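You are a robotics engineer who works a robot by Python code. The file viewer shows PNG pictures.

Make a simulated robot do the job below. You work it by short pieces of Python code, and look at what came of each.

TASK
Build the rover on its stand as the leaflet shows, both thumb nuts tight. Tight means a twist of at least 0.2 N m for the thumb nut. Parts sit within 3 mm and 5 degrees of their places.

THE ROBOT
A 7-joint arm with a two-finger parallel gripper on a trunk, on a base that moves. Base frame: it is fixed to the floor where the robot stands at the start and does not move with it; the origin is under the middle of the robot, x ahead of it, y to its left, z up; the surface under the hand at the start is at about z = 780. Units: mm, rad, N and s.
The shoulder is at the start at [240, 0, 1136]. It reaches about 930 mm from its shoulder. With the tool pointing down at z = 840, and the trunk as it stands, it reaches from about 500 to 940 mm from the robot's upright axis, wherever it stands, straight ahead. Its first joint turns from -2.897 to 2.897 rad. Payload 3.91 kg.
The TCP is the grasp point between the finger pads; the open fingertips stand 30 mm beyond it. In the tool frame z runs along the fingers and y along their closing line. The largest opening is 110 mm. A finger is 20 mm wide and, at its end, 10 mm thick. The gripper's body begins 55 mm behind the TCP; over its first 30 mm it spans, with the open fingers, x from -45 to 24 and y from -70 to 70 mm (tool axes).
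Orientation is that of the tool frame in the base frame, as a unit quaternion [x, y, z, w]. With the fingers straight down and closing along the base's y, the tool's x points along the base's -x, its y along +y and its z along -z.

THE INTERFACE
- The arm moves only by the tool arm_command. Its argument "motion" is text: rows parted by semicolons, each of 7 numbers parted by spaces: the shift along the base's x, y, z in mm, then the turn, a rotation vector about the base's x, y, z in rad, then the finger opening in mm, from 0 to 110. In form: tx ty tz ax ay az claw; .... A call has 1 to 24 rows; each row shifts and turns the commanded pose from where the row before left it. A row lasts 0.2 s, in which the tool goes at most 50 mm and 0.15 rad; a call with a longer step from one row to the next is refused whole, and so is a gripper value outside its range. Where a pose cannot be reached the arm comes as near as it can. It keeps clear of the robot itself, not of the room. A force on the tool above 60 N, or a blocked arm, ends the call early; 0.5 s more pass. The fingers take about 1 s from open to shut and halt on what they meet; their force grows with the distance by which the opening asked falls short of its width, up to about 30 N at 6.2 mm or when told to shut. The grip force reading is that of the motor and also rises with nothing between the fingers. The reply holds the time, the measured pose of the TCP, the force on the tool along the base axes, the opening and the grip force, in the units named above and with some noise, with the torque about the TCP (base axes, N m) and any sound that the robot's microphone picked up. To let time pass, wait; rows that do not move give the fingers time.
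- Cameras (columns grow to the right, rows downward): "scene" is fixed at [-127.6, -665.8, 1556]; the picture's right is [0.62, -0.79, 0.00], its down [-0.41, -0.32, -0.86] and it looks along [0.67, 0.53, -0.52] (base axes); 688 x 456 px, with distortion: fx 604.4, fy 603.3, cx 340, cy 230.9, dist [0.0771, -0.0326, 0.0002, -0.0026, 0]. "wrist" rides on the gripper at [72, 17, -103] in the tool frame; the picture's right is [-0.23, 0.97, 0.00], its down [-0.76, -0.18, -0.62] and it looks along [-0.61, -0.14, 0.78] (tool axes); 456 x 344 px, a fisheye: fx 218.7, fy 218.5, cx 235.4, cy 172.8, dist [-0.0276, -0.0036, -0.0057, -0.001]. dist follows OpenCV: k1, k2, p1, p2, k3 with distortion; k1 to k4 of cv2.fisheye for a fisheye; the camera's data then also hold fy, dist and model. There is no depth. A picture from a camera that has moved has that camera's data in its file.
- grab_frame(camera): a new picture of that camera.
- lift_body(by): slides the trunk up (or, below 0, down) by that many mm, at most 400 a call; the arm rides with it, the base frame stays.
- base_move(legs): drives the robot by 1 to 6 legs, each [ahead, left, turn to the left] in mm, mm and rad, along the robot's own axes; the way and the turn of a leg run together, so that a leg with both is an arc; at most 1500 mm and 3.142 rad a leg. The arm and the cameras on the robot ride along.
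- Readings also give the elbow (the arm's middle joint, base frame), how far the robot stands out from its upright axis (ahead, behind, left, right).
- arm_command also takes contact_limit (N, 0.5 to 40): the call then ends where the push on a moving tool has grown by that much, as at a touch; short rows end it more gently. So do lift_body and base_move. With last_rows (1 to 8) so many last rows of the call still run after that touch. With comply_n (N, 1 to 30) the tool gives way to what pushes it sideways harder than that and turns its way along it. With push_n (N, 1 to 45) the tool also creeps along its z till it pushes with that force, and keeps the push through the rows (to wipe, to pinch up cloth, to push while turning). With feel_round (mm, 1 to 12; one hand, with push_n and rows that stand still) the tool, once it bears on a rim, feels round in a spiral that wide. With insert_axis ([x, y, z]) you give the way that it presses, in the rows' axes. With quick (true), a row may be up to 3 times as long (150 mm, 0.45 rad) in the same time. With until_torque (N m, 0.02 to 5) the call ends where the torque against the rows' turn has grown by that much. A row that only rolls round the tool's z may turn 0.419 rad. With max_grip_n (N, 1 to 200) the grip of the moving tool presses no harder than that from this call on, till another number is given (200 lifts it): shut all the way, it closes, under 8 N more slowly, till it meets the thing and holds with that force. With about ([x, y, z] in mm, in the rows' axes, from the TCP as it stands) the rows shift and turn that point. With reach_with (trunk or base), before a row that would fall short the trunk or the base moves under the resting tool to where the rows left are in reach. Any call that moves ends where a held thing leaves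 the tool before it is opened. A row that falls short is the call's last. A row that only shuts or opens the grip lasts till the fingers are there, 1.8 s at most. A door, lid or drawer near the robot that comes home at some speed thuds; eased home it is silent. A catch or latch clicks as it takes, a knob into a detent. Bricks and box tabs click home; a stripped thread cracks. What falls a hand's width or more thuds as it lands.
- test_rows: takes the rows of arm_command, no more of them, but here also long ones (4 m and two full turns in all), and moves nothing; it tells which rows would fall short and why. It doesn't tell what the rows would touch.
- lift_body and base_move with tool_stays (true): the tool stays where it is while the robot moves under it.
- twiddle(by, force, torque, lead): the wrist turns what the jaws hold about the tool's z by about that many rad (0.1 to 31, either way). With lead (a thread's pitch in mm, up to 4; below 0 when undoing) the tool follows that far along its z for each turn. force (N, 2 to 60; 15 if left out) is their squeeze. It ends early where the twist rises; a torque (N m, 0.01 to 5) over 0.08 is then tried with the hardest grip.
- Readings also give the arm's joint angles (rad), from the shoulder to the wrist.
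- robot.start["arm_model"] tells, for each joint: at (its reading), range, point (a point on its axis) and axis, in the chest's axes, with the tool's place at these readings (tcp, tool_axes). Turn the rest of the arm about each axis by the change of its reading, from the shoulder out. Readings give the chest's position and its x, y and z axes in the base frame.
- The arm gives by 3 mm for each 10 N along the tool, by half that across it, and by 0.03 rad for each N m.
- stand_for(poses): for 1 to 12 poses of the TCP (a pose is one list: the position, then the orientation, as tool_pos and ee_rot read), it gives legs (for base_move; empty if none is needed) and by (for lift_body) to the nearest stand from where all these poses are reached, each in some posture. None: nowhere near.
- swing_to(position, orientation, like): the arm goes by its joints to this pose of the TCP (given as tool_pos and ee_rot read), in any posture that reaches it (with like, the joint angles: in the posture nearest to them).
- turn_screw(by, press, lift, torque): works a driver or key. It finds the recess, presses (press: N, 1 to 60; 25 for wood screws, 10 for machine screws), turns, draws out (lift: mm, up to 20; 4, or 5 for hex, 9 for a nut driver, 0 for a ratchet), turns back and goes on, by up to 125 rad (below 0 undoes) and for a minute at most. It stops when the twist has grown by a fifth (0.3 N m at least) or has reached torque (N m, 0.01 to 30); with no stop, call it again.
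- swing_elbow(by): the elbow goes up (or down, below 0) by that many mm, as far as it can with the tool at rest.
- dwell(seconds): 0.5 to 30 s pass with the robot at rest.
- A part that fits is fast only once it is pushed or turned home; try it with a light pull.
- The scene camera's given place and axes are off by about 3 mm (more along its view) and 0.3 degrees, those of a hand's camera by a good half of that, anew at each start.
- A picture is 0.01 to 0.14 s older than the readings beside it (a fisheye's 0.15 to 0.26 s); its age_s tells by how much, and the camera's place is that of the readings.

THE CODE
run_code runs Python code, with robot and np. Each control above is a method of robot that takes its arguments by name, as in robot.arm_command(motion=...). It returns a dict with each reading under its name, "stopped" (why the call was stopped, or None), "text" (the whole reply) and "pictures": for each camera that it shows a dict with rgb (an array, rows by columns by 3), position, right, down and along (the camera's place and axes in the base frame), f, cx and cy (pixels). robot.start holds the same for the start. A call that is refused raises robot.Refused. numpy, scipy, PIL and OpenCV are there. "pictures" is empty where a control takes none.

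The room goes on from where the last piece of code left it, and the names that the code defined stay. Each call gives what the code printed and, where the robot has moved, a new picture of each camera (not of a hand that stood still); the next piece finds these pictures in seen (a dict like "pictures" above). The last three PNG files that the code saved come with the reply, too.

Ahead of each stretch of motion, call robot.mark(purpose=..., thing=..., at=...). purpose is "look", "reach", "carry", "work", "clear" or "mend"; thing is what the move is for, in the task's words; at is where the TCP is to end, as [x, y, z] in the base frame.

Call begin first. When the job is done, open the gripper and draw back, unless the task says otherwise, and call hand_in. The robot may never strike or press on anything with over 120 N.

Request:
begin()

```text
The code runs in /workdir/runs/start0.
time: 0.0
tool_pos: [543.5, -283.9, 1075.7]
ee_rot: [0.0, 1.0, 0.001, 0.001]
contact_force: [0.0, -0.3, 0.3]
ft_torque: [-0.01, 0.05, 0.0]
width: 109.9
grip_force: 0.1
joint angles: [-0.325, 1.895, 1.368, 2.025, -1.95, -1.602, -1.738]
elbow: [573.2, 76.8, 1256.9]
trunk travel left (down, up): [-651.0, 32.0]
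robot x, y, heading: [-1.7, -1.3, 0.004]
stands out: [640.0, 340.0, 340.0, 354.0]
chest position: [140.1, 0.4, 1135.1]
chest axes: [[1.0, 0.0, 0.0], [0.0, 1.0, 0.0], [0.0, 0.0, 1.0]]
at 0 s; pictures: scene, wrist
```

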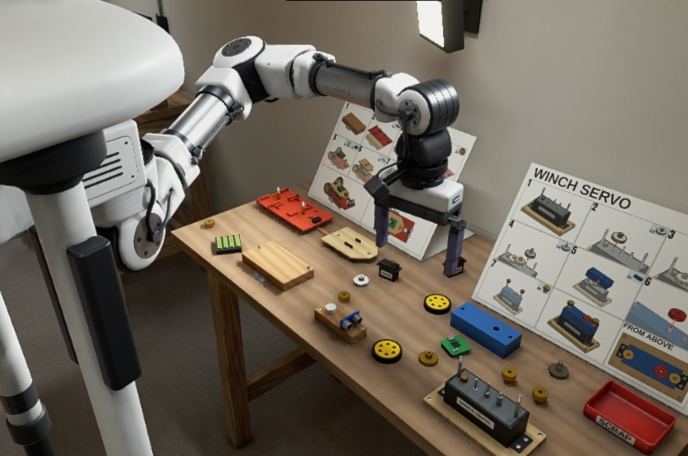

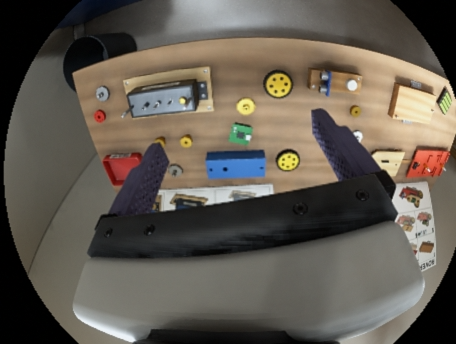

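```python
import cv2, numpy as np
from PIL import Image
print(robot.start.keys())
for k,v in robot.start.items():
    if k not in ('pictures','text'): print(k, v)
P=robot.start['pictures']
for c in P:
    print(c, {k:v for k,v in P[c].items() if k!='rgb'})
def up(rgb, box, s, name):
    x0,y0,x1,y1=box
    im=Image.fromarray(rgb).crop(box).resize((int((x1-x0)*s),int((y1-y0)*s)),Image.LANCZOS)
    im.save(name)
up(P['scene']['rgb'],(290,90,490,270),6,'a.png')
up(P['scene']['rgb'],(170,170,490,400),4,'b.png')
up(P['wrist']['rgb'],(0,0,456,344),3,'c.png')
```

```text
dict_keys(['stopped', 'text', 'time', 'tool_pos', 'ee_rot', 'contact_force', 'ft_torque', 'width', 'grip_force', 'joint angles', 'elbow', 'trunk travel left (down, up)', 'robot x, y, heading', 'stands out', 'chest position', 'chest axes', 'pictures', 'arm_model'])
stopped None
time 0.0
tool_pos [543.5, -283.9, 1075.7]
ee_rot [0.0, 1.0, 0.001, 0.001]
contact_force [0.0, -0.3, 0.3]
ft_torque [-0.01, 0.05, 0.0]
width 109.9
grip_force 0.1
joint angles [-0.325, 1.895, 1.368, 2.025, -1.95, -1.602, -1.738]
elbow [573.2, 76.8, 1256.9]
trunk travel left (down, up) [-651.0, 32.0]
robot x, y, heading [-1.7, -1.3, 0.004]
stands out [640.0, 340.0, 340.0, 354.0]
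chest position [140.1, 0.4, 1135.1]
chest axes [[1.0, 0.0, 0.0], [0.0, 1.0, 0.0], [0.0, 0.0, 1.0]]
arm_model {'at': [-0.32533, 1.89508, 1.36851, 2.02441, -1.95006, -1.60239, -1.73835], 'range': [[-2.86234, 2.86234], [-1.15192, 2.16421], [-2.56563, 2.56563], [0.03491, 2.56563], [-2.86234, 2.86234], [-2.00713, 2.00713], [-3.00197, 3.00197]], 'point': [[100.0, 0.0, 100.0], [100.0, 0.0, 0.0], [197.0, 32.7, 34.4], [432.2, 75.6, 121.4], [445.4, -43.0, 138.1], [404.6, -284.2, 145.8], [404.6, -284.2, 75.8]], 'axis': [[0.0, 0.0, -1.0], [0.3197, -0.9475, 0.0], [0.8981, 0.303, 0.3186], [0.36, -0.0906, -0.9285], [-0.1666, -0.9855, 0.0316], [-0.986, 0.1667, 0.0002], [-0.0002, 0.0, -1.0]], 'slides': [False, False, False, False, False, False, False], 'tcp': [404.6, -284.2, -59.2], 'tool_axes': [[-1.0, -0.0001, 0.0002], [-0.0001, 1.0, 0.0], [-0.0002, 0.0, -1.0]]}
scene {'position': array([-127.6, -665.8, 1556. ]), 'right': array([ 0.6166, -0.7872,  0.    ]), 'down': array([-0.4061, -0.3181, -0.8567]), 'along': array([ 0.6744,  0.5283, -0.5158]), 'f': 604.4, 'cx': 340.0, 'cy': 230.9, 'fy': 603.3, 'dist': array([ 0.0771, -0.0326,  0.0002, -0.0026,  0.    ]), 'model': 'radial', 'age_s': 0.054}
wrist {'position': array([ 471.7, -266.6, 1179.4]), 'right': array([ 0.227 ,  0.9739, -0.0016]), 'down': array([ 0.762 , -0.1766,  0.623 ]), 'along': array([ 0.6064, -0.1426, -0.7823]), 'f': 218.7, 'cx': 235.4, 'cy': 172.8, 'fy': 218.5, 'dist': array([-0.0276, -0.0036, -0.0057, -0.001 ]), 'model': 'fisheye', 'age_s': 0.197}
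at 0 s; pictures: a.png, b.png, c.png
```

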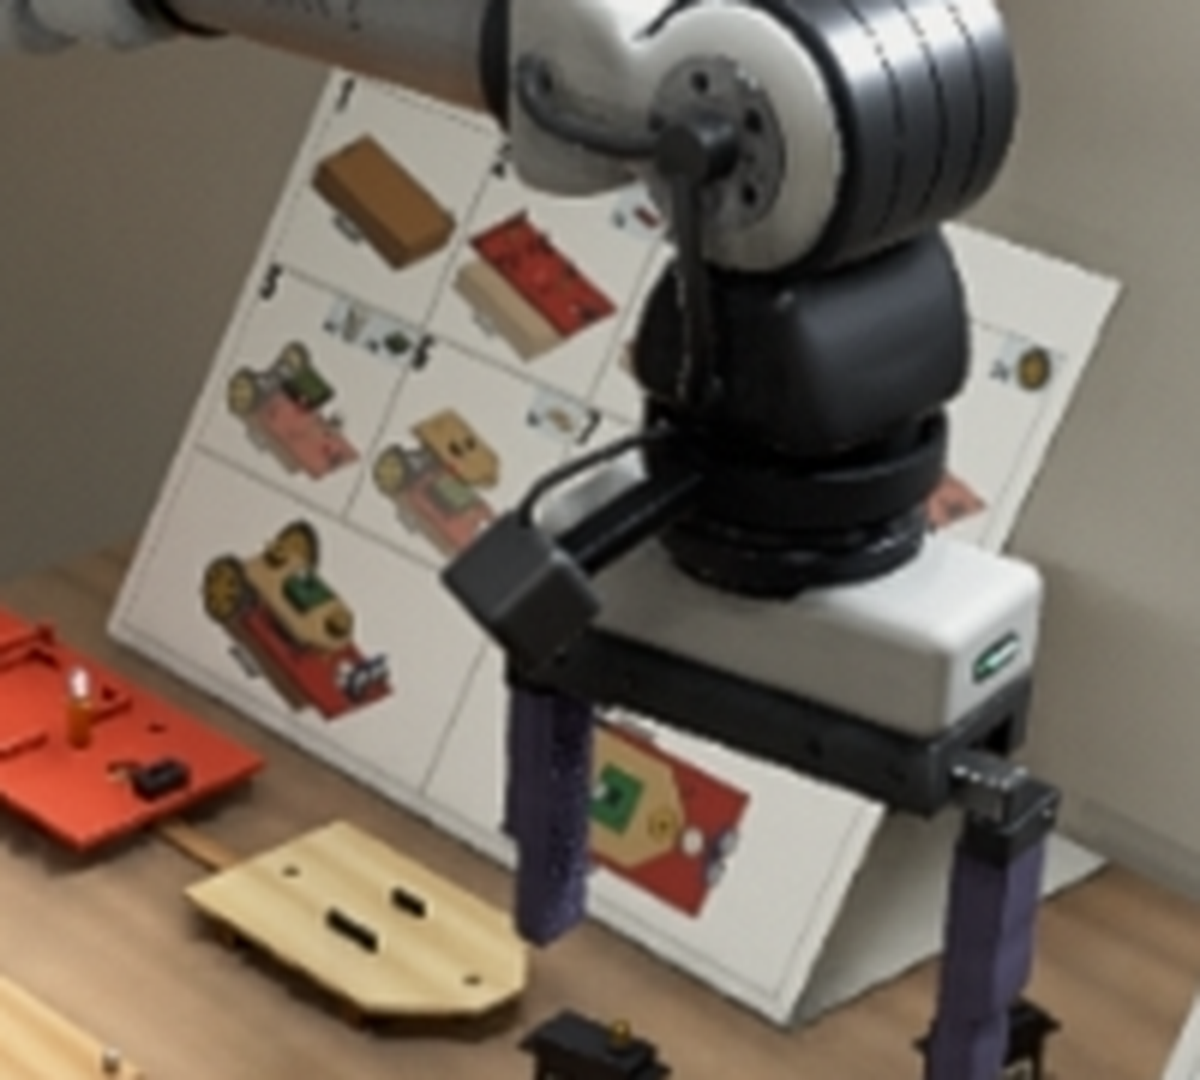

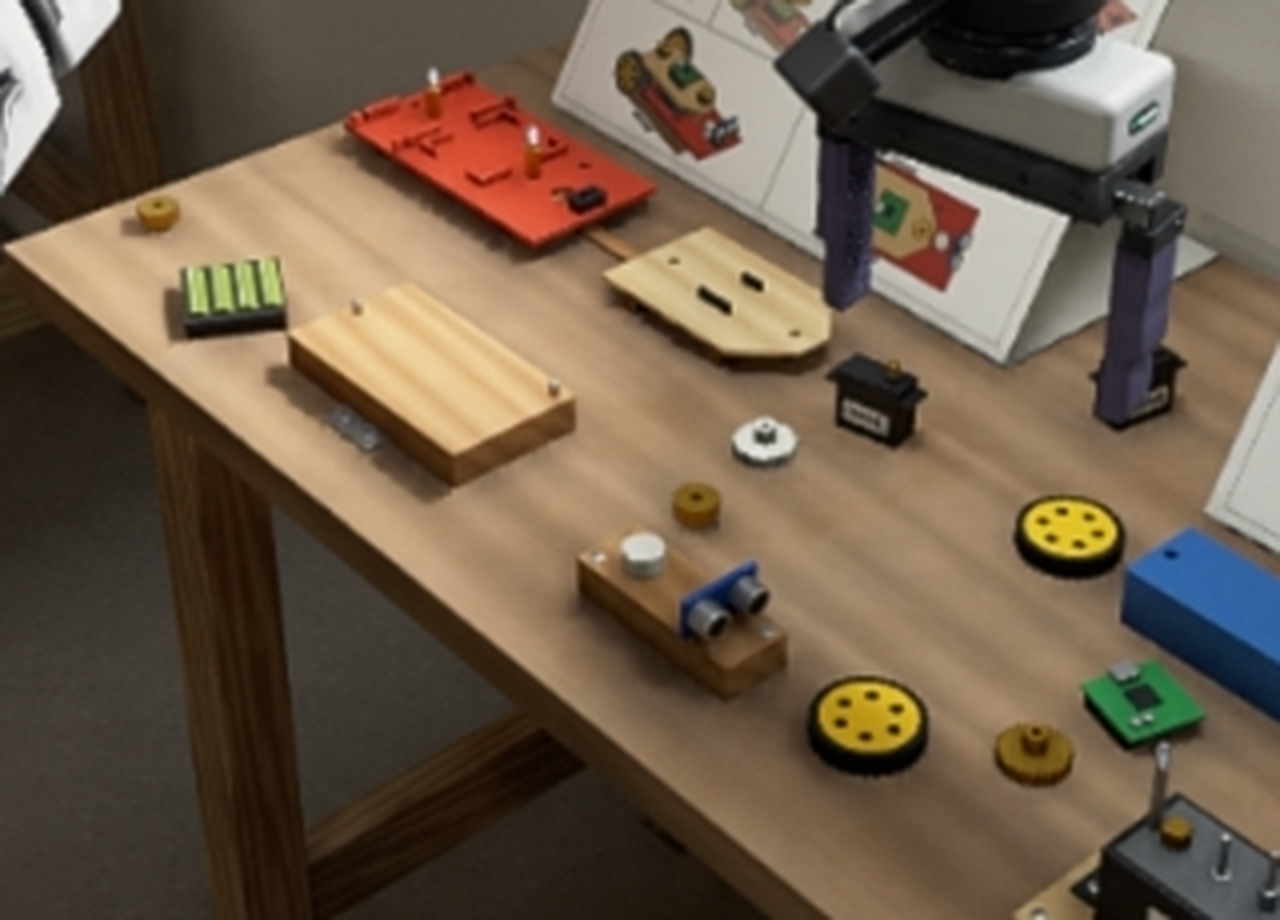

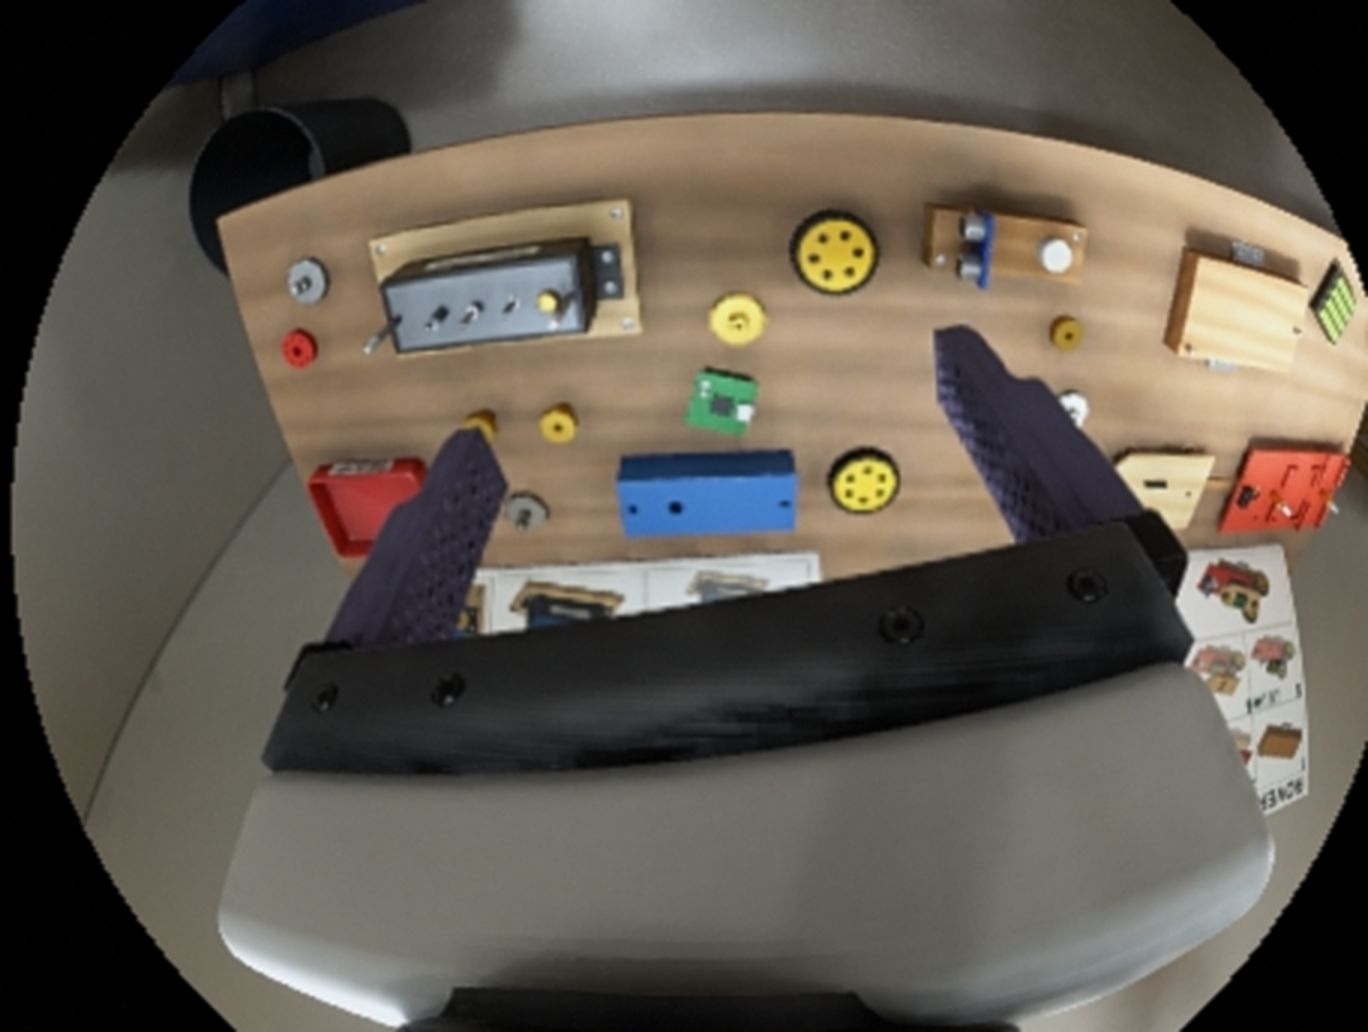

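```python
from scipy.spatial.transform import Rotation as R
import copy, pickle
def camR(c): return np.stack([c['right'],c['down'],c['along']],1).astype(float)  # cam->base
def Kof(c): return np.array([[c['f'],0,c['cx']],[0,c.get('fy',c['f']),c['cy']],[0,0,1.]])
def orthoR(M):
    u,s,vt=np.linalg.svd(M); return u@vt
def proj(c,X):
    X=np.atleast_2d(np.array(X,float)); Y=(X-c['position'])@orthoR(camR(c))
    d=np.array(c['dist'],float)
    if c['model']=='fisheye':
        r=np.hypot(Y[:,0],Y[:,1]); th=np.arctan2(r,Y[:,2])
        td=th*(1+d[0]*th**2+d[1]*th**4+d[2]*th**6+d[3]*th**8)
        s=td/np.maximum(r,1e-9)
        return np.stack([c['cx']+c['f']*Y[:,0]*s,c['cy']+c['fy']*Y[:,1]*s],1)
    x=Y[:,0]/Y[:,2]; y=Y[:,1]/Y[:,2]; r2=x*x+y*y
    k=1+d[0]*r2+d[1]*r2**2+d[4]*r2**3
    xd=x*k+2*d[2]*x*y+d[3]*(r2+2*x*x); yd=y*k+d[2]*(r2+2*y*y)+2*d[3]*x*y
    return np.stack([c['cx']+c['f']*xd,c['cy']+c['fy']*yd],1)
def ray(c,uv):
    uv=np.atleast_2d(np.array(uv,float)); d=np.array(c['dist'],float)
    if c['model']=='fisheye':
        x=(uv[:,0]-c['cx'])/c['f']; y=(uv[:,1]-c['cy'])/c['fy']; td=np.hypot(x,y); th=td.copy()
        for i in range(30):
            f=th*(1+d[0]*th**2+d[1]*th**4+d[2]*th**6+d[3]*th**8)-td
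            g=1+3*d[0]*th**2+5*d[1]*th**4+7*d[2]*th**6+9*d[3]*th**8
            th=th-f/g
        s=np.sin(th)/np.maximum(td,1e-9)
        Y=np.stack([x*s,y*s,np.cos(th)],1)
    else:
        n=cv2.undistortPoints(uv.reshape(-1,1,2),Kof(c),d).reshape(-1,2)
        Y=np.c_[n,np.ones(len(n))]; Y/=np.linalg.norm(Y,axis=1)[:,None]
    return Y@orthoR(camR(c)).T
def onz(c,uv,z):
    r=ray(c,uv); t=(z-c['position'][2])/r[:,2]
    return c['position']+r*t[:,None]
def tri(obs):
    A=np.zeros((3,3));b=np.zeros(3);L=[]
    for c,uv in obs:
        r=ray(c,uv)[0]; M=np.eye(3)-np.outer(r,r); A+=M; b+=M@c['position']; L.append((M,c['position']))
    X=np.linalg.solve(A,b)
    return X,[round(float(np.linalg.norm(M@(X-p))),2) for M,p in L]
def avg(cam,n=6):
    fs=[robot.grab_frame(camera=cam)['pictures'][cam] for i in range(n)]
    c=dict(fs[-1]); c['rgb']=np.mean([f['rgb'].astype(np.float32) for f in fs],0).round().astype(np.uint8)
    for k in ('position','right','down','along'): c[k]=np.mean([f[k] for f in fs],0)
    return c
def planeview(c,O,U,V,w,h,s):
    # pixel (i,j) -> O+U*i/s+V*j/s
    i,j=np.meshgrid(np.arange(int(w*s)),np.arange(int(h*s)))
    X=np.array(O,float)+(i.ravel()/s)[:,None]*np.array(U,float)+(j.ravel()/s)[:,None]*np.array(V,float)
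    uv=proj(c,X).astype(np.float32)
    return cv2.remap(c['rgb'],uv[:,0].reshape(i.shape),uv[:,1].reshape(i.shape),cv2.INTER_CUBIC)
def topview(c,x0,x1,y0,y1,z,s,name=None,grid=20):
    # picture: up=+x, left=+y
    im=planeview(c,[x1,y1,z],[0,-1,0],[-1,0,0],y1-y0,x1-x0,s).copy()
    if grid:
        for x in np.arange(np.ceil(x0/grid)*grid,x1,grid):
            j=int(round((x1-x)*s)); cv2.line(im,(0,j),(10,j),(0,255,255),1); cv2.putText(im,'%d'%x,(12,j+4),0,0.4,(0,255,255),1)
            for y in np.arange(np.ceil(y0/grid)*grid,y1,grid):
                cv2.circle(im,(int(round((y1-y)*s)),j),1,(0,255,255),-1)
        for y in np.arange(np.ceil(y0/grid)*grid,y1,grid):
            i=int(round((y1-y)*s)); cv2.line(im,(i,0),(i,10),(0,255,255),1); cv2.putText(im,'%d'%y,(i-14,22),0,0.4,(0,255,255),1)
    if name: Image.fromarray(im).save(name)
    return im
np.set_printoptions(precision=2,suppress=True,linewidth=160)
S0=avg('scene',8); W0=avg('wrist',8)
topview(S0,350,950,-750,450,780,1.3,'a.png',50)
topview(W0,350,950,-750,450,780,1.3,'b.png',50)
print(tri([(S0,(387,348)),(W0,(278,84))]))
print(tri([(S0,(437,301)),(W0,(288,161))]))
print(onz(S0,[(308,195),(421,261),(172,231)],780))
```

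```text
(array([ 586.27, -216.19,  800.22]), [0.17, 0.17])
(array([ 758.58, -218.47,  803.63]), [1.67, 1.67])
[[ 984.03  317.11  780.  ]
 [ 896.05 -100.36  780.  ]
 [ 630.85  455.23  780.  ]]
at 0 s; pictures: a.png, b.png
```

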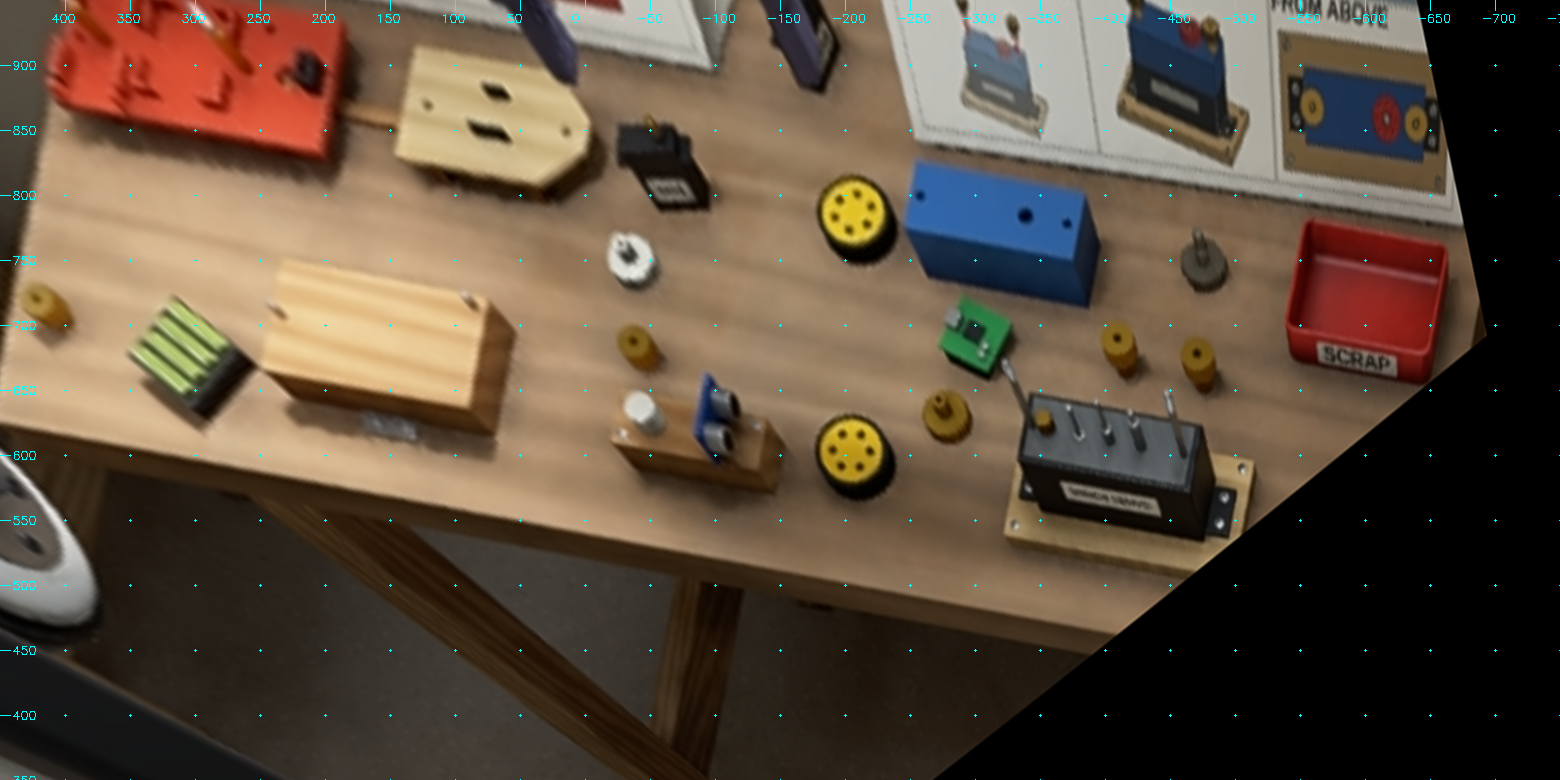

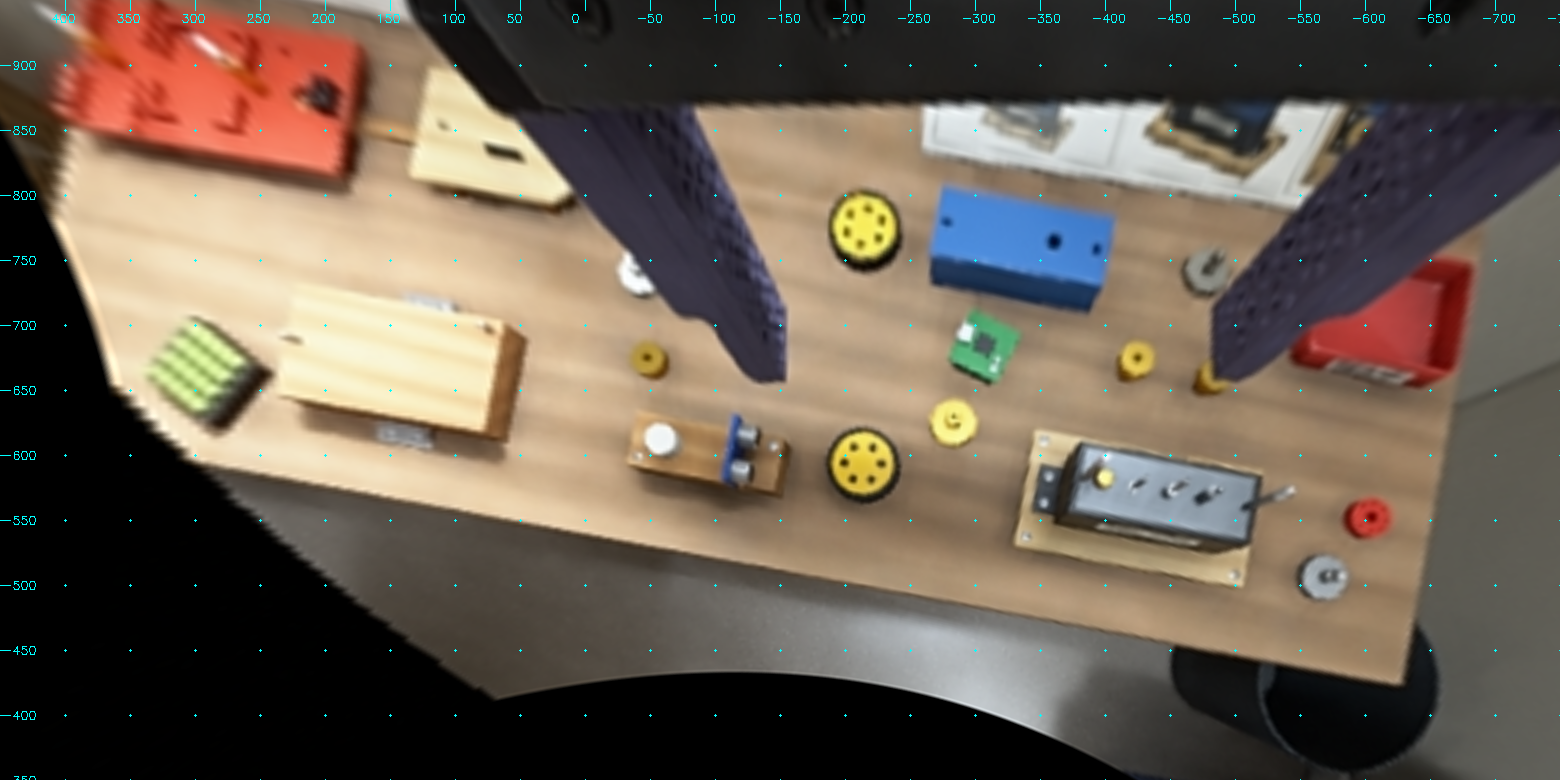

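```python
BL,BR=onz(S0,[(308,195.5),(421.3,260.5)],782)
U=(BR-BL)/np.linalg.norm(BR-BL); print(U,np.linalg.norm(BR-BL),np.degrees(np.arctan2(U[0],-U[1])))
r=ray(S0,(476.5,137.3))[0]; t=((BR-S0['position'])@U)/(r@U); TR=S0['position']+t*r; print(TR,TR-BR,np.linalg.norm(TR-BR))
Vv=(BR-TR)/np.linalg.norm(TR-BR); TL=BL+TR-BR
print(np.degrees(np.arcsin(-Vv[2])))
Image.fromarray(planeview(S0,TL,U,Vv,np.linalg.norm(BR-BL),np.linalg.norm(TR-BR),3)).save('a.png')
up(S0['rgb'],(460,150,688,420),5,'b.png')
```

```text
[-0.2  -0.98  0.  ] 422.2155763527445 -11.37966678609425
[1042.95 -130.93 1043.55] [147.35 -29.66 261.55] 301.6576797500591
60.114914108468724
at 0 s; pictures: a.png, b.png
```

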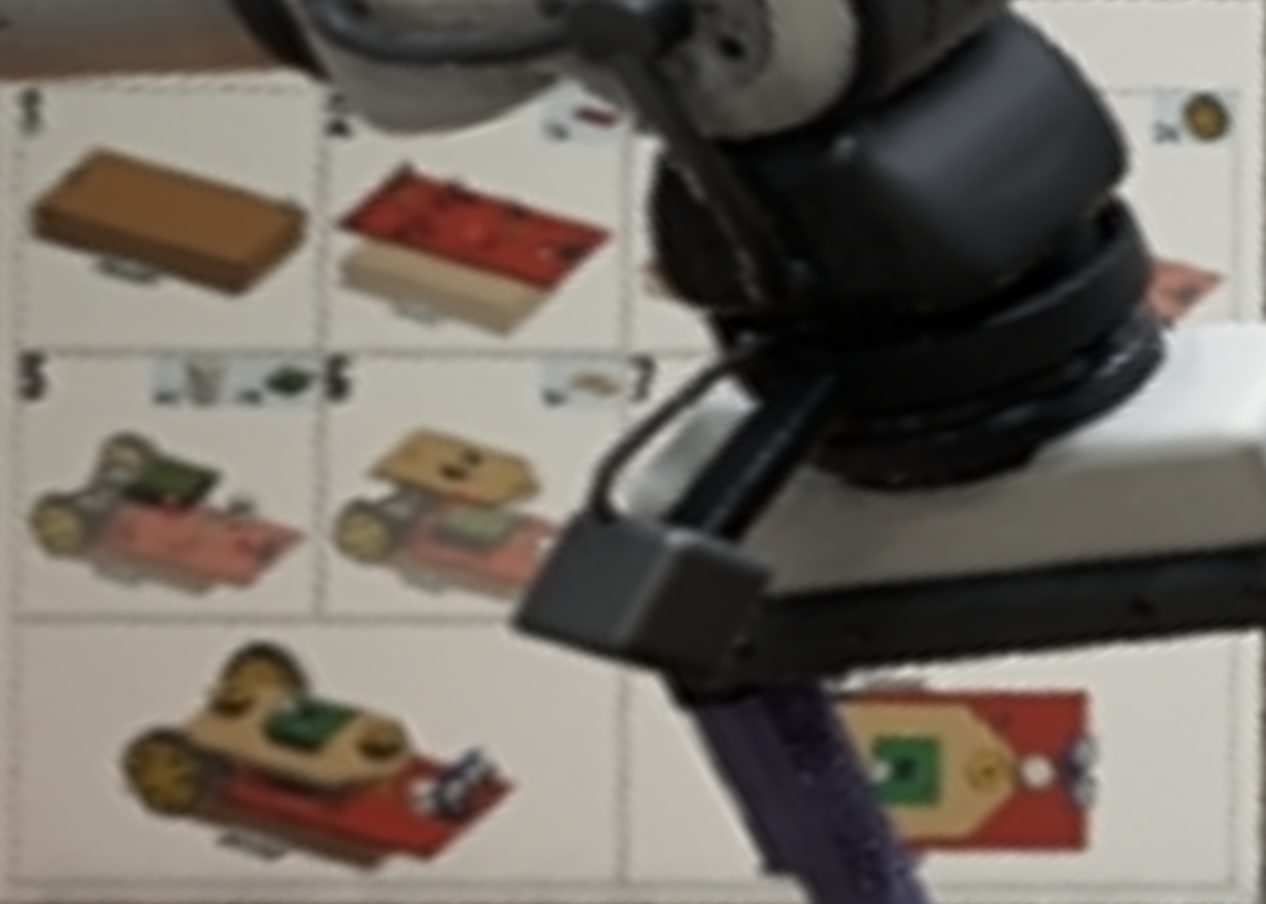

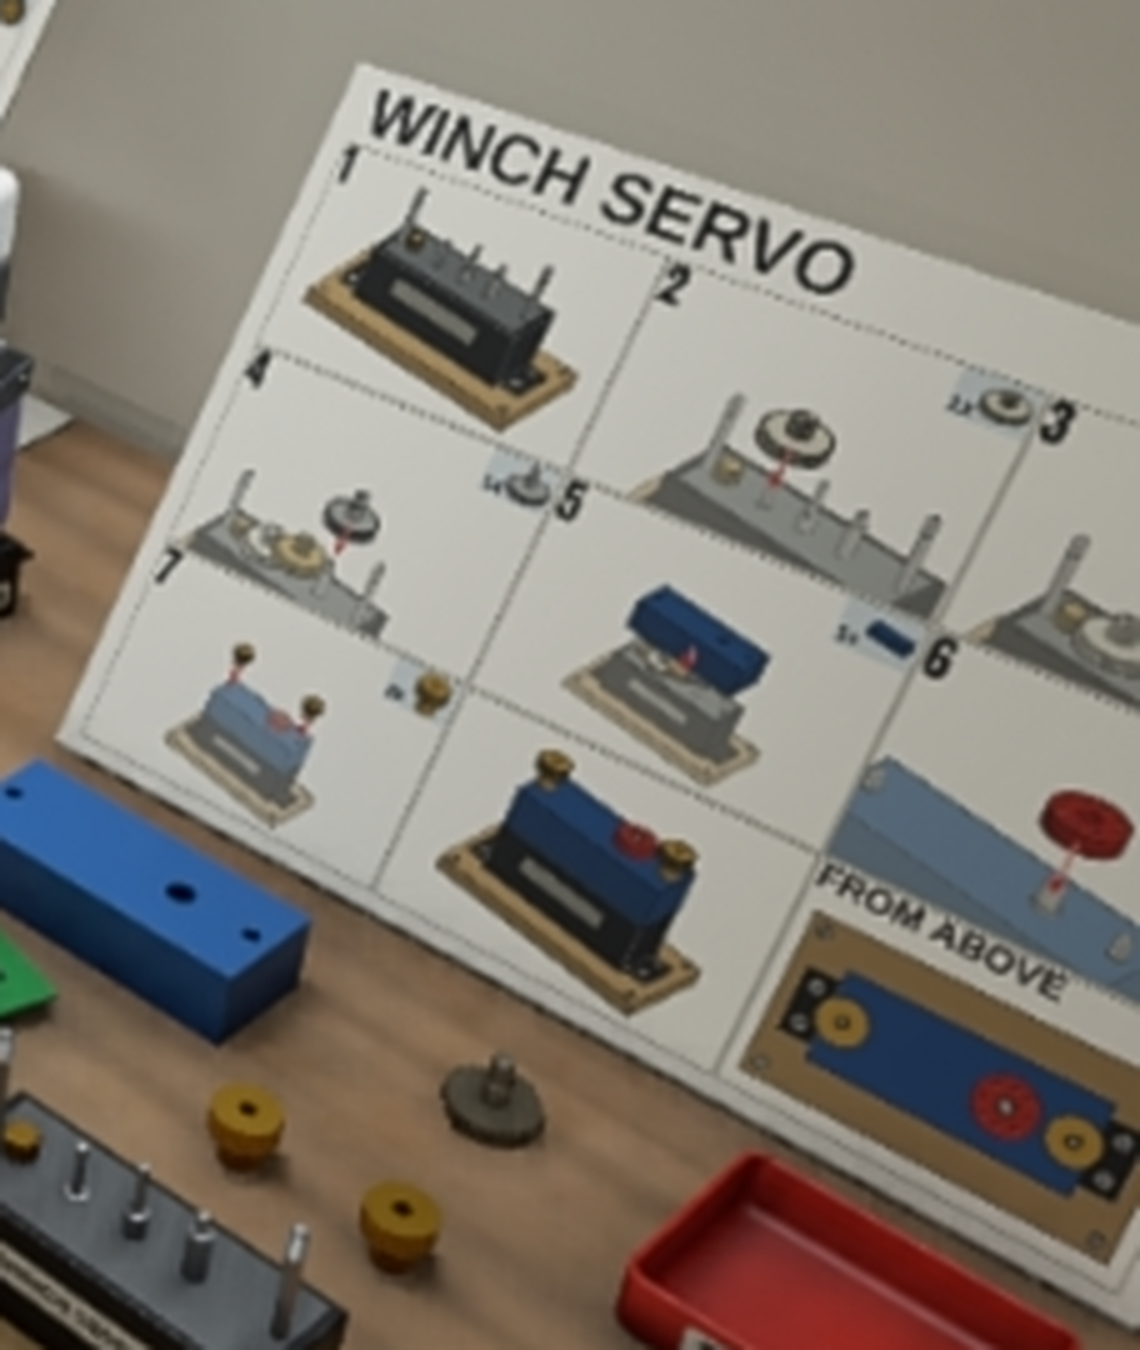

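```python
last=robot.start
def Rt(yaw=0,pitch=0,roll=0):
    # tool down, yaw about base z (deg), pitch: fingers swung forward (deg), roll: about the hand's forward axis
    return R.from_euler('z',yaw,degrees=True)*R.from_euler('y',-pitch,degrees=True)*R.from_euler('x',roll,degrees=True)*R.from_quat([0,1,0,0])
cmd={'p':np.array(last['tool_pos'],float),'R':Rt(0),'w':110.}
R0=R.from_quat(last['ee_rot'])
CAMP=R0.inv().apply(W0['position']-np.array(last['tool_pos'])); CAMR=R0.inv().as_matrix()@orthoR(camR(W0))
print(CAMP,CAMR.T)
def simcam(p,Rr):
    c=dict(W0); M=Rr.as_matrix()@CAMR
    c['position']=np.array(p)+Rr.apply(CAMP); c['right'],c['down'],c['along']=M.T; return c
def mkrows(wps,p0=None,Rs=None,w0=None,vmax=45,amax=0.13,ease=True):
    # wps: list of (p,R,w); smooth path through/near way points
    p0=cmd['p'] if p0 is None else p0; Rs=cmd['R'] if Rs is None else Rs; w0=cmd['w'] if w0 is None else w0
    Ps=[np.array(p0,float)];Rl=[Rs];Ws=[w0]
    for p,Rr,w in wps:
        Ps.append(Ps[-1] if p is None else np.array(p,float)); Rl.append(Rl[-1] if Rr is None else Rr); Ws.append(Ws[-1] if w is None else w)
    d=[max(np.linalg.norm(Ps[i+1]-Ps[i])/vmax,(Rl[i+1]*Rl[i].inv()).magnitude()/amax,1e-3) for i in range(len(Ps)-1)]
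    T=np.r_[0,np.cumsum(d)]; tot=T[-1]
    def at(s):
        i=min(np.searchsorted(T,s,side='right')-1,len(d)-1); f=(s-T[i])/d[i]
        return Ps[i]+(Ps[i+1]-Ps[i])*f, R.from_rotvec((Rl[i+1]*Rl[i].inv()).as_rotvec()*f)*Rl[i], Ws[i]+(Ws[i+1]-Ws[i])*f
    if ease and tot>1.2:
        n=int(np.ceil(tot+1)); st=np.ones(n); st[0]=st[-1]=0.5
    else:
        n=int(np.ceil(tot)); st=np.ones(n)
    ss=np.cumsum(st)/st.sum()*tot
    rows=[];pp,Rp=Ps[0],Rl[0]
    for s in ss:
        p,Rr,w=at(min(s,tot)); rows.append(np.r_[p-pp,(Rr*Rp.inv()).as_rotvec(),w]); pp,Rp=p,Rr
    return rows,(Ps[-1],Rl[-1],Ws[-1])
def fmt(rows): return '; '.join('%.2f %.2f %.2f %.5f %.5f %.5f %.1f'%tuple(r) for r in rows)
def show(r):
    print('t',r.get('time'),'pos',r['tool_pos'],'rot',r['ee_rot'],'F',r['contact_force'],'T',r['ft_torque'],'w',r['width'],'g',r['grip_force'],'| stopped:',r['stopped'])
    known=('time','tool_pos','ee_rot','contact_force','ft_torque','width','grip_force','joint angles','elbow','trunk travel','robot x','stands out','chest')
    for l in r['text'].split('\n'):
        if not l.startswith(known): print('   >',l)
def test(wps,**k):
    rows,_=mkrows(wps,**k); print(len(rows),'rows'); r=robot.test_rows(motion=fmt(rows)); print(r['text'])
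YAW=-11.4
Nn=np.cross(Vv,U); Nn*=np.sign(Nn[2]); print(Nn)
def leafpose(u,v,dist,pitch=40,off=20):
    Rr=Rt(YAW,pitch); d=Rr.apply([-np.sin(np.radians(off)),0,np.cos(np.radians(off))])
    c=TL+U*u+Vv*v-d*dist; p=c-Rr.apply(CAMP)
    tip=p+Rr.apply([-10,0,30]); print('tcp',p,'tip clearance',(tip-TL)@Nn,'tip z',tip[2])
    return p,Rr
pA,RA=leafpose(300,150,235,42,18)
ims=[]
for u,v,dist in [(300,150,235),(110,150,235),(300,120,200)]:
    p,Rr=leafpose(u,v,dist,42,18)
    ims.append(planeview(simcam(p,Rr),TL,U,Vv,422,301,1))
Image.fromarray(np.hstack(ims)).save('a.png')
test([(pA,RA,110)])
```

```text
[  71.59   17.51 -103.81] [[-0.23  0.97  0.  ]
 [-0.76 -0.18 -0.62]
 [-0.6  -0.14  0.78]]
[-0.85  0.17  0.5 ]
tcp [ 911.08    2.45 1001.75] tip clearance 82.45952096302369 tip z 986.1480993634287
tcp [ 911.08    2.45 1001.75] tip clearance 82.45952096302369 tip z 986.1480993634287
tcp [ 948.57  188.71 1001.75] tip clearance 82.45952096302376 tip z 986.1480993634287
tcp [ 955.45   -6.49 1010.26] tip clearance 47.459593012508215 tip z 994.6588936456006
12 rows
every row is in reach
at 0 s; pictures: scene, wrist, a.png
```

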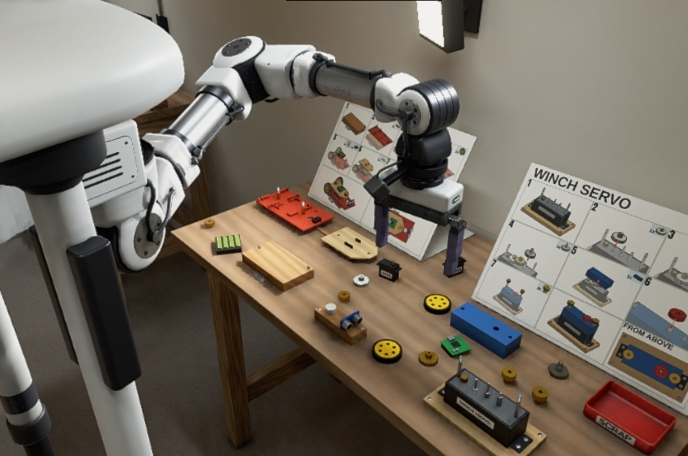

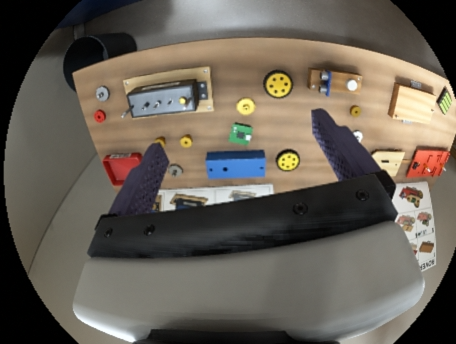

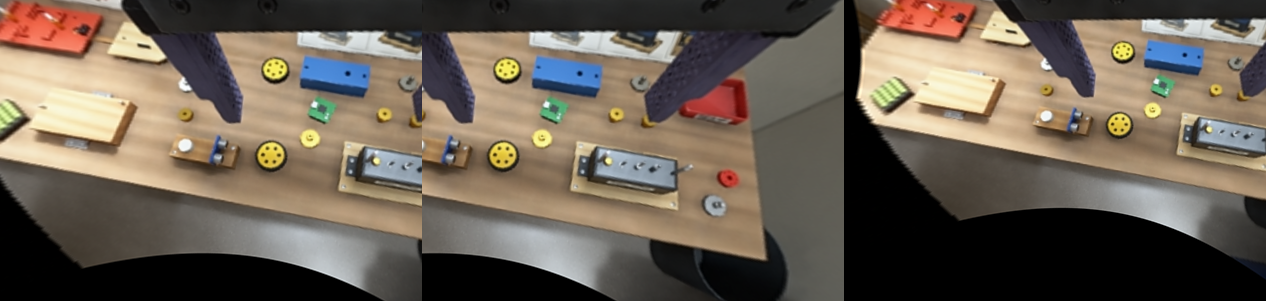

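```python
up(S0['rgb'],(270,0,560,170),4,'a.png')
for uv in [(450,53),(420,33),(465,48),(478,33)]:
    r=ray(S0,uv)[0]
    print(uv,[ (S0['position']+r*(x-S0['position'][0])/r[0]).round() for x in (800,900,1000,1100,1200)])
print(onz(S0,[(475,233),(495,246)],780))
```

```text
(450, 53) [array([ 800., -175., 1284.]), array([ 900., -122., 1255.]), array([1000.,  -69., 1226.]), array([1100.,  -16., 1196.]), array([1200.,   37., 1167.])]
(420, 33) [array([ 800., -114., 1308.]), array([ 900.,  -54., 1282.]), array([1000.,    5., 1255.]), array([1100.,   65., 1228.]), array([1200.,  124., 1201.])]
(465, 48) [array([ 800., -201., 1296.]), array([ 900., -151., 1269.]), array([1000., -101., 1241.]), array([1100.,  -51., 1213.]), array([1200.,   -1., 1185.])]
(478, 33) [array([ 800., -221., 1323.]), array([ 900., -173., 1298.]), array([1000., -125., 1273.]), array([1100.,  -78., 1248.]), array([1200.,  -30., 1223.])]
[[1084.68 -139.74  780.  ]
 [1059.8  -204.89  780.  ]]
at 0 s; pictures: a.png
```

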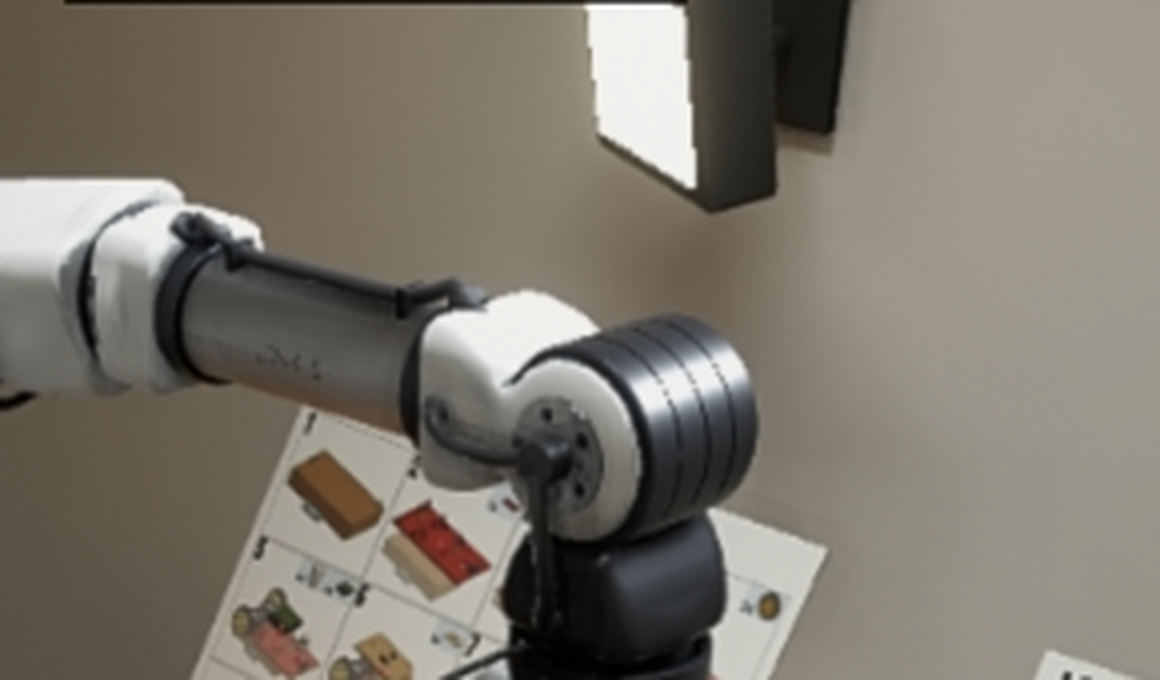

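```python
def cur(r=None):
    r=r or last
    return np.array(r['tool_pos'],float),R.from_quat(r['ee_rot'])
def sync(r=None):
    p,Rr=cur(r); cmd['p']=p; cmd['R']=Rr
def send(rows,end=None,quiet=False,**k):
    global last
    r=robot.arm_command(motion=fmt(rows),**k); last=r
    if not quiet: show(r)
    if r['stopped'] or end is None or any(x in k for x in ('push_n','comply_n')):
        sync(r); cmd['w']=rows[-1][6]
    else: cmd['p'],cmd['R'],cmd['w']=end
    return r
def go(wps,vmax=45,amax=0.13,ease=True,hold=0,quiet=False,**k):
    rows,end=mkrows(wps,vmax=vmax,amax=amax,ease=ease)
    rows+= [np.r_[np.zeros(6),end[2]]]*hold
    while len(rows)>24:
        r=send(rows[:24],None,True,**k); rows=rows[24:]
        if r['stopped']: show(r); return r
    return send(rows,end,quiet,**k)
pA,RA=leafpose(300,108,232,42,18)
robot.mark(purpose='look',thing='leaflet',at=list(pA))
go([(pA,RA,110)])
WA=avg('wrist',8); SA=avg('scene',8)
Image.fromarray(planeview(WA,TL,U,Vv,422,301,3.5)).save('a.png')
Image.fromarray(planeview(SA,TL,U,Vv,422,301,3)).save('b.png')
```

```text
tcp [ 934.14   -2.19 1036.67] tip clearance 79.45952713869377 tip z 1021.0632113584694
t 3.0 pos [936.2, -2.7, 1038.4] rot [0.092, 0.929, -0.033, 0.356] F [0.0, -0.2, -0.3] T [0.01, -0.01, 0.0] w 109.9 g 0.1 | stopped: None
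   > joints allow a turn about the tool's z of: [3.665, -4.189]
at 3 s; pictures: scene, wrist, a.png, b.png
```

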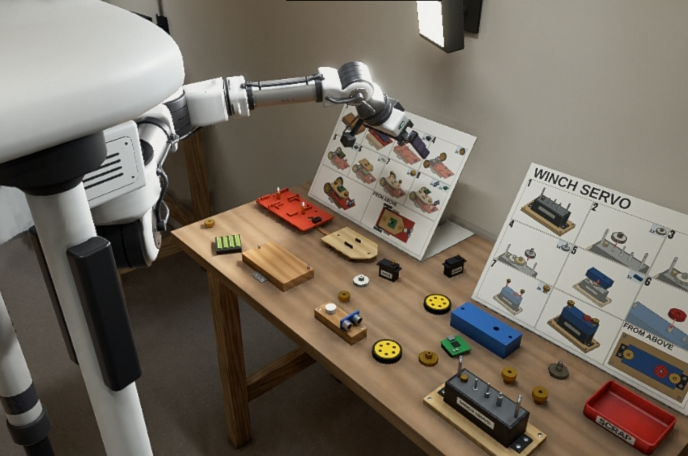

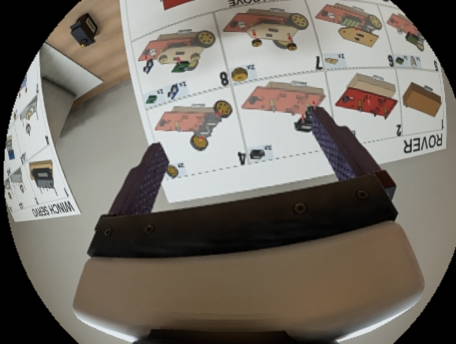

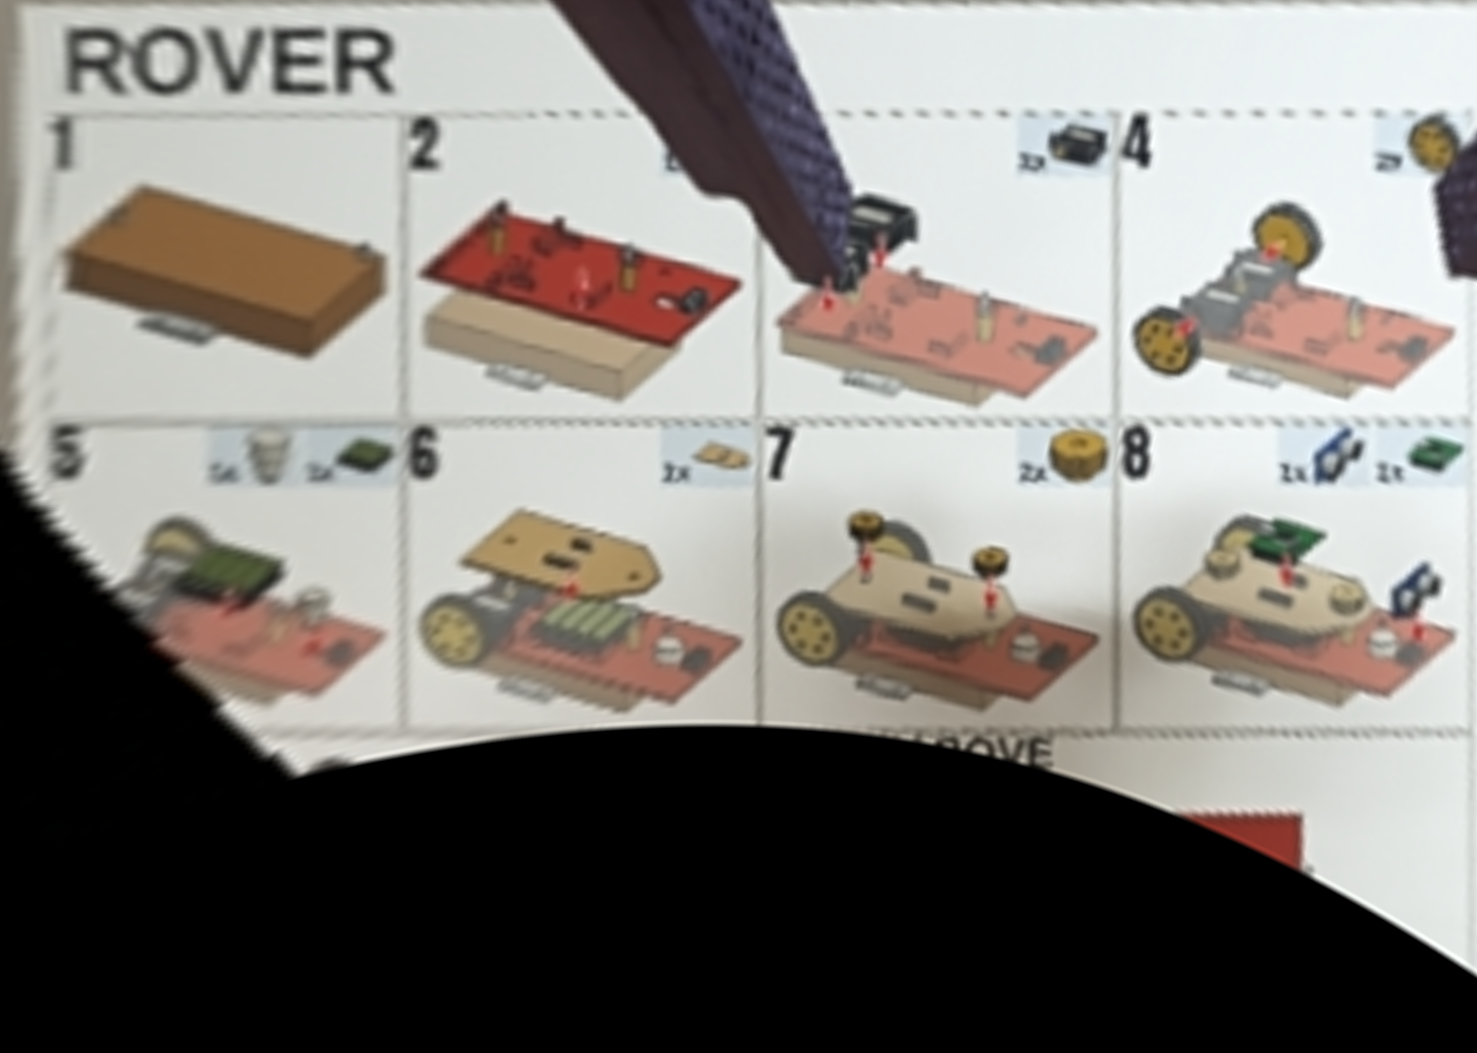

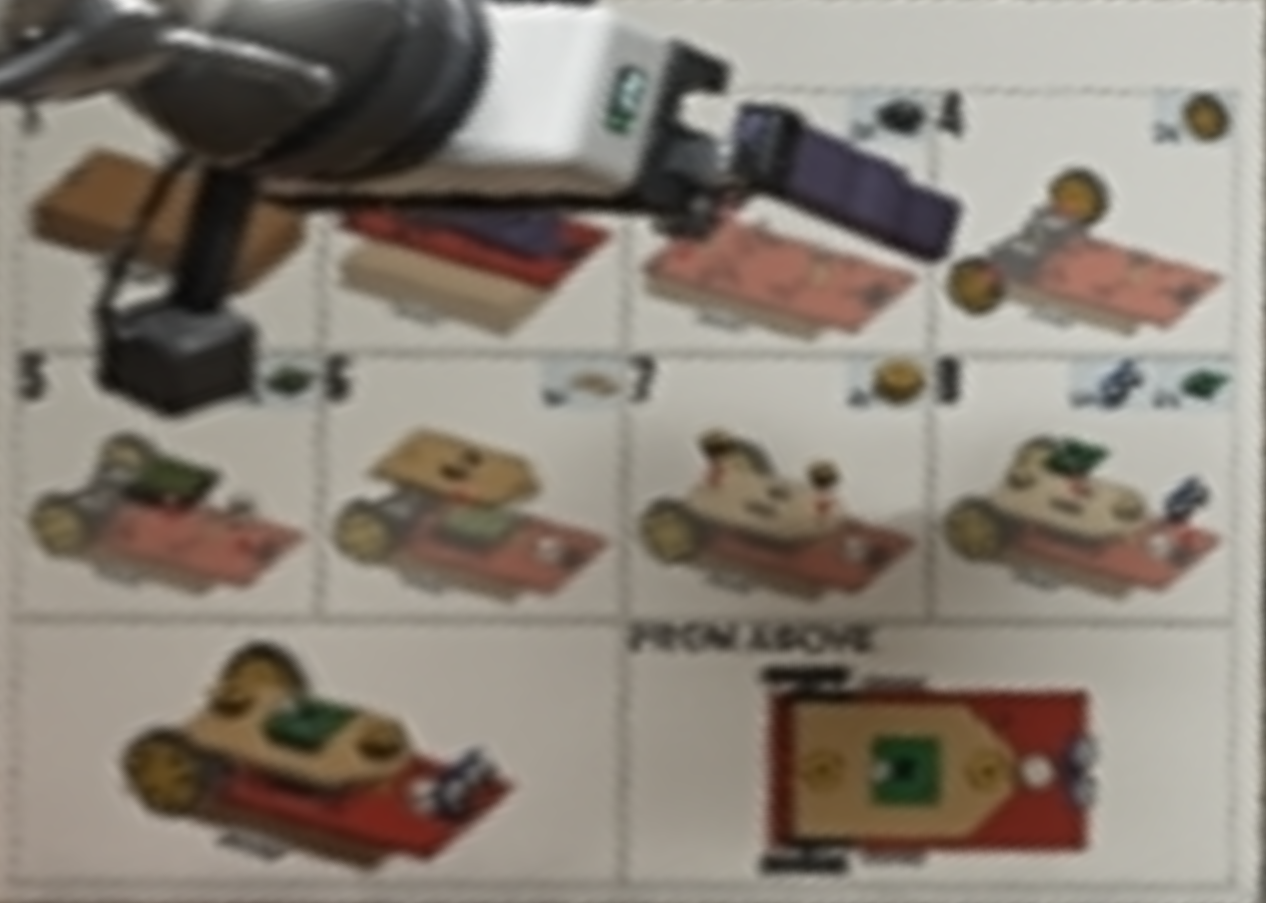

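```python
Image.fromarray(planeview(WA,TL+U*210+Vv*28,U,Vv,212,92,7)).save('a.png')
Image.fromarray(planeview(WA,TL+U*210+Vv*118,U,Vv,212,92,7)).save('b.png')
up(SA['rgb'],(300,220,480,370),8,'c.png')
```

```text
at 3 s; pictures: a.png, b.png, c.png
```

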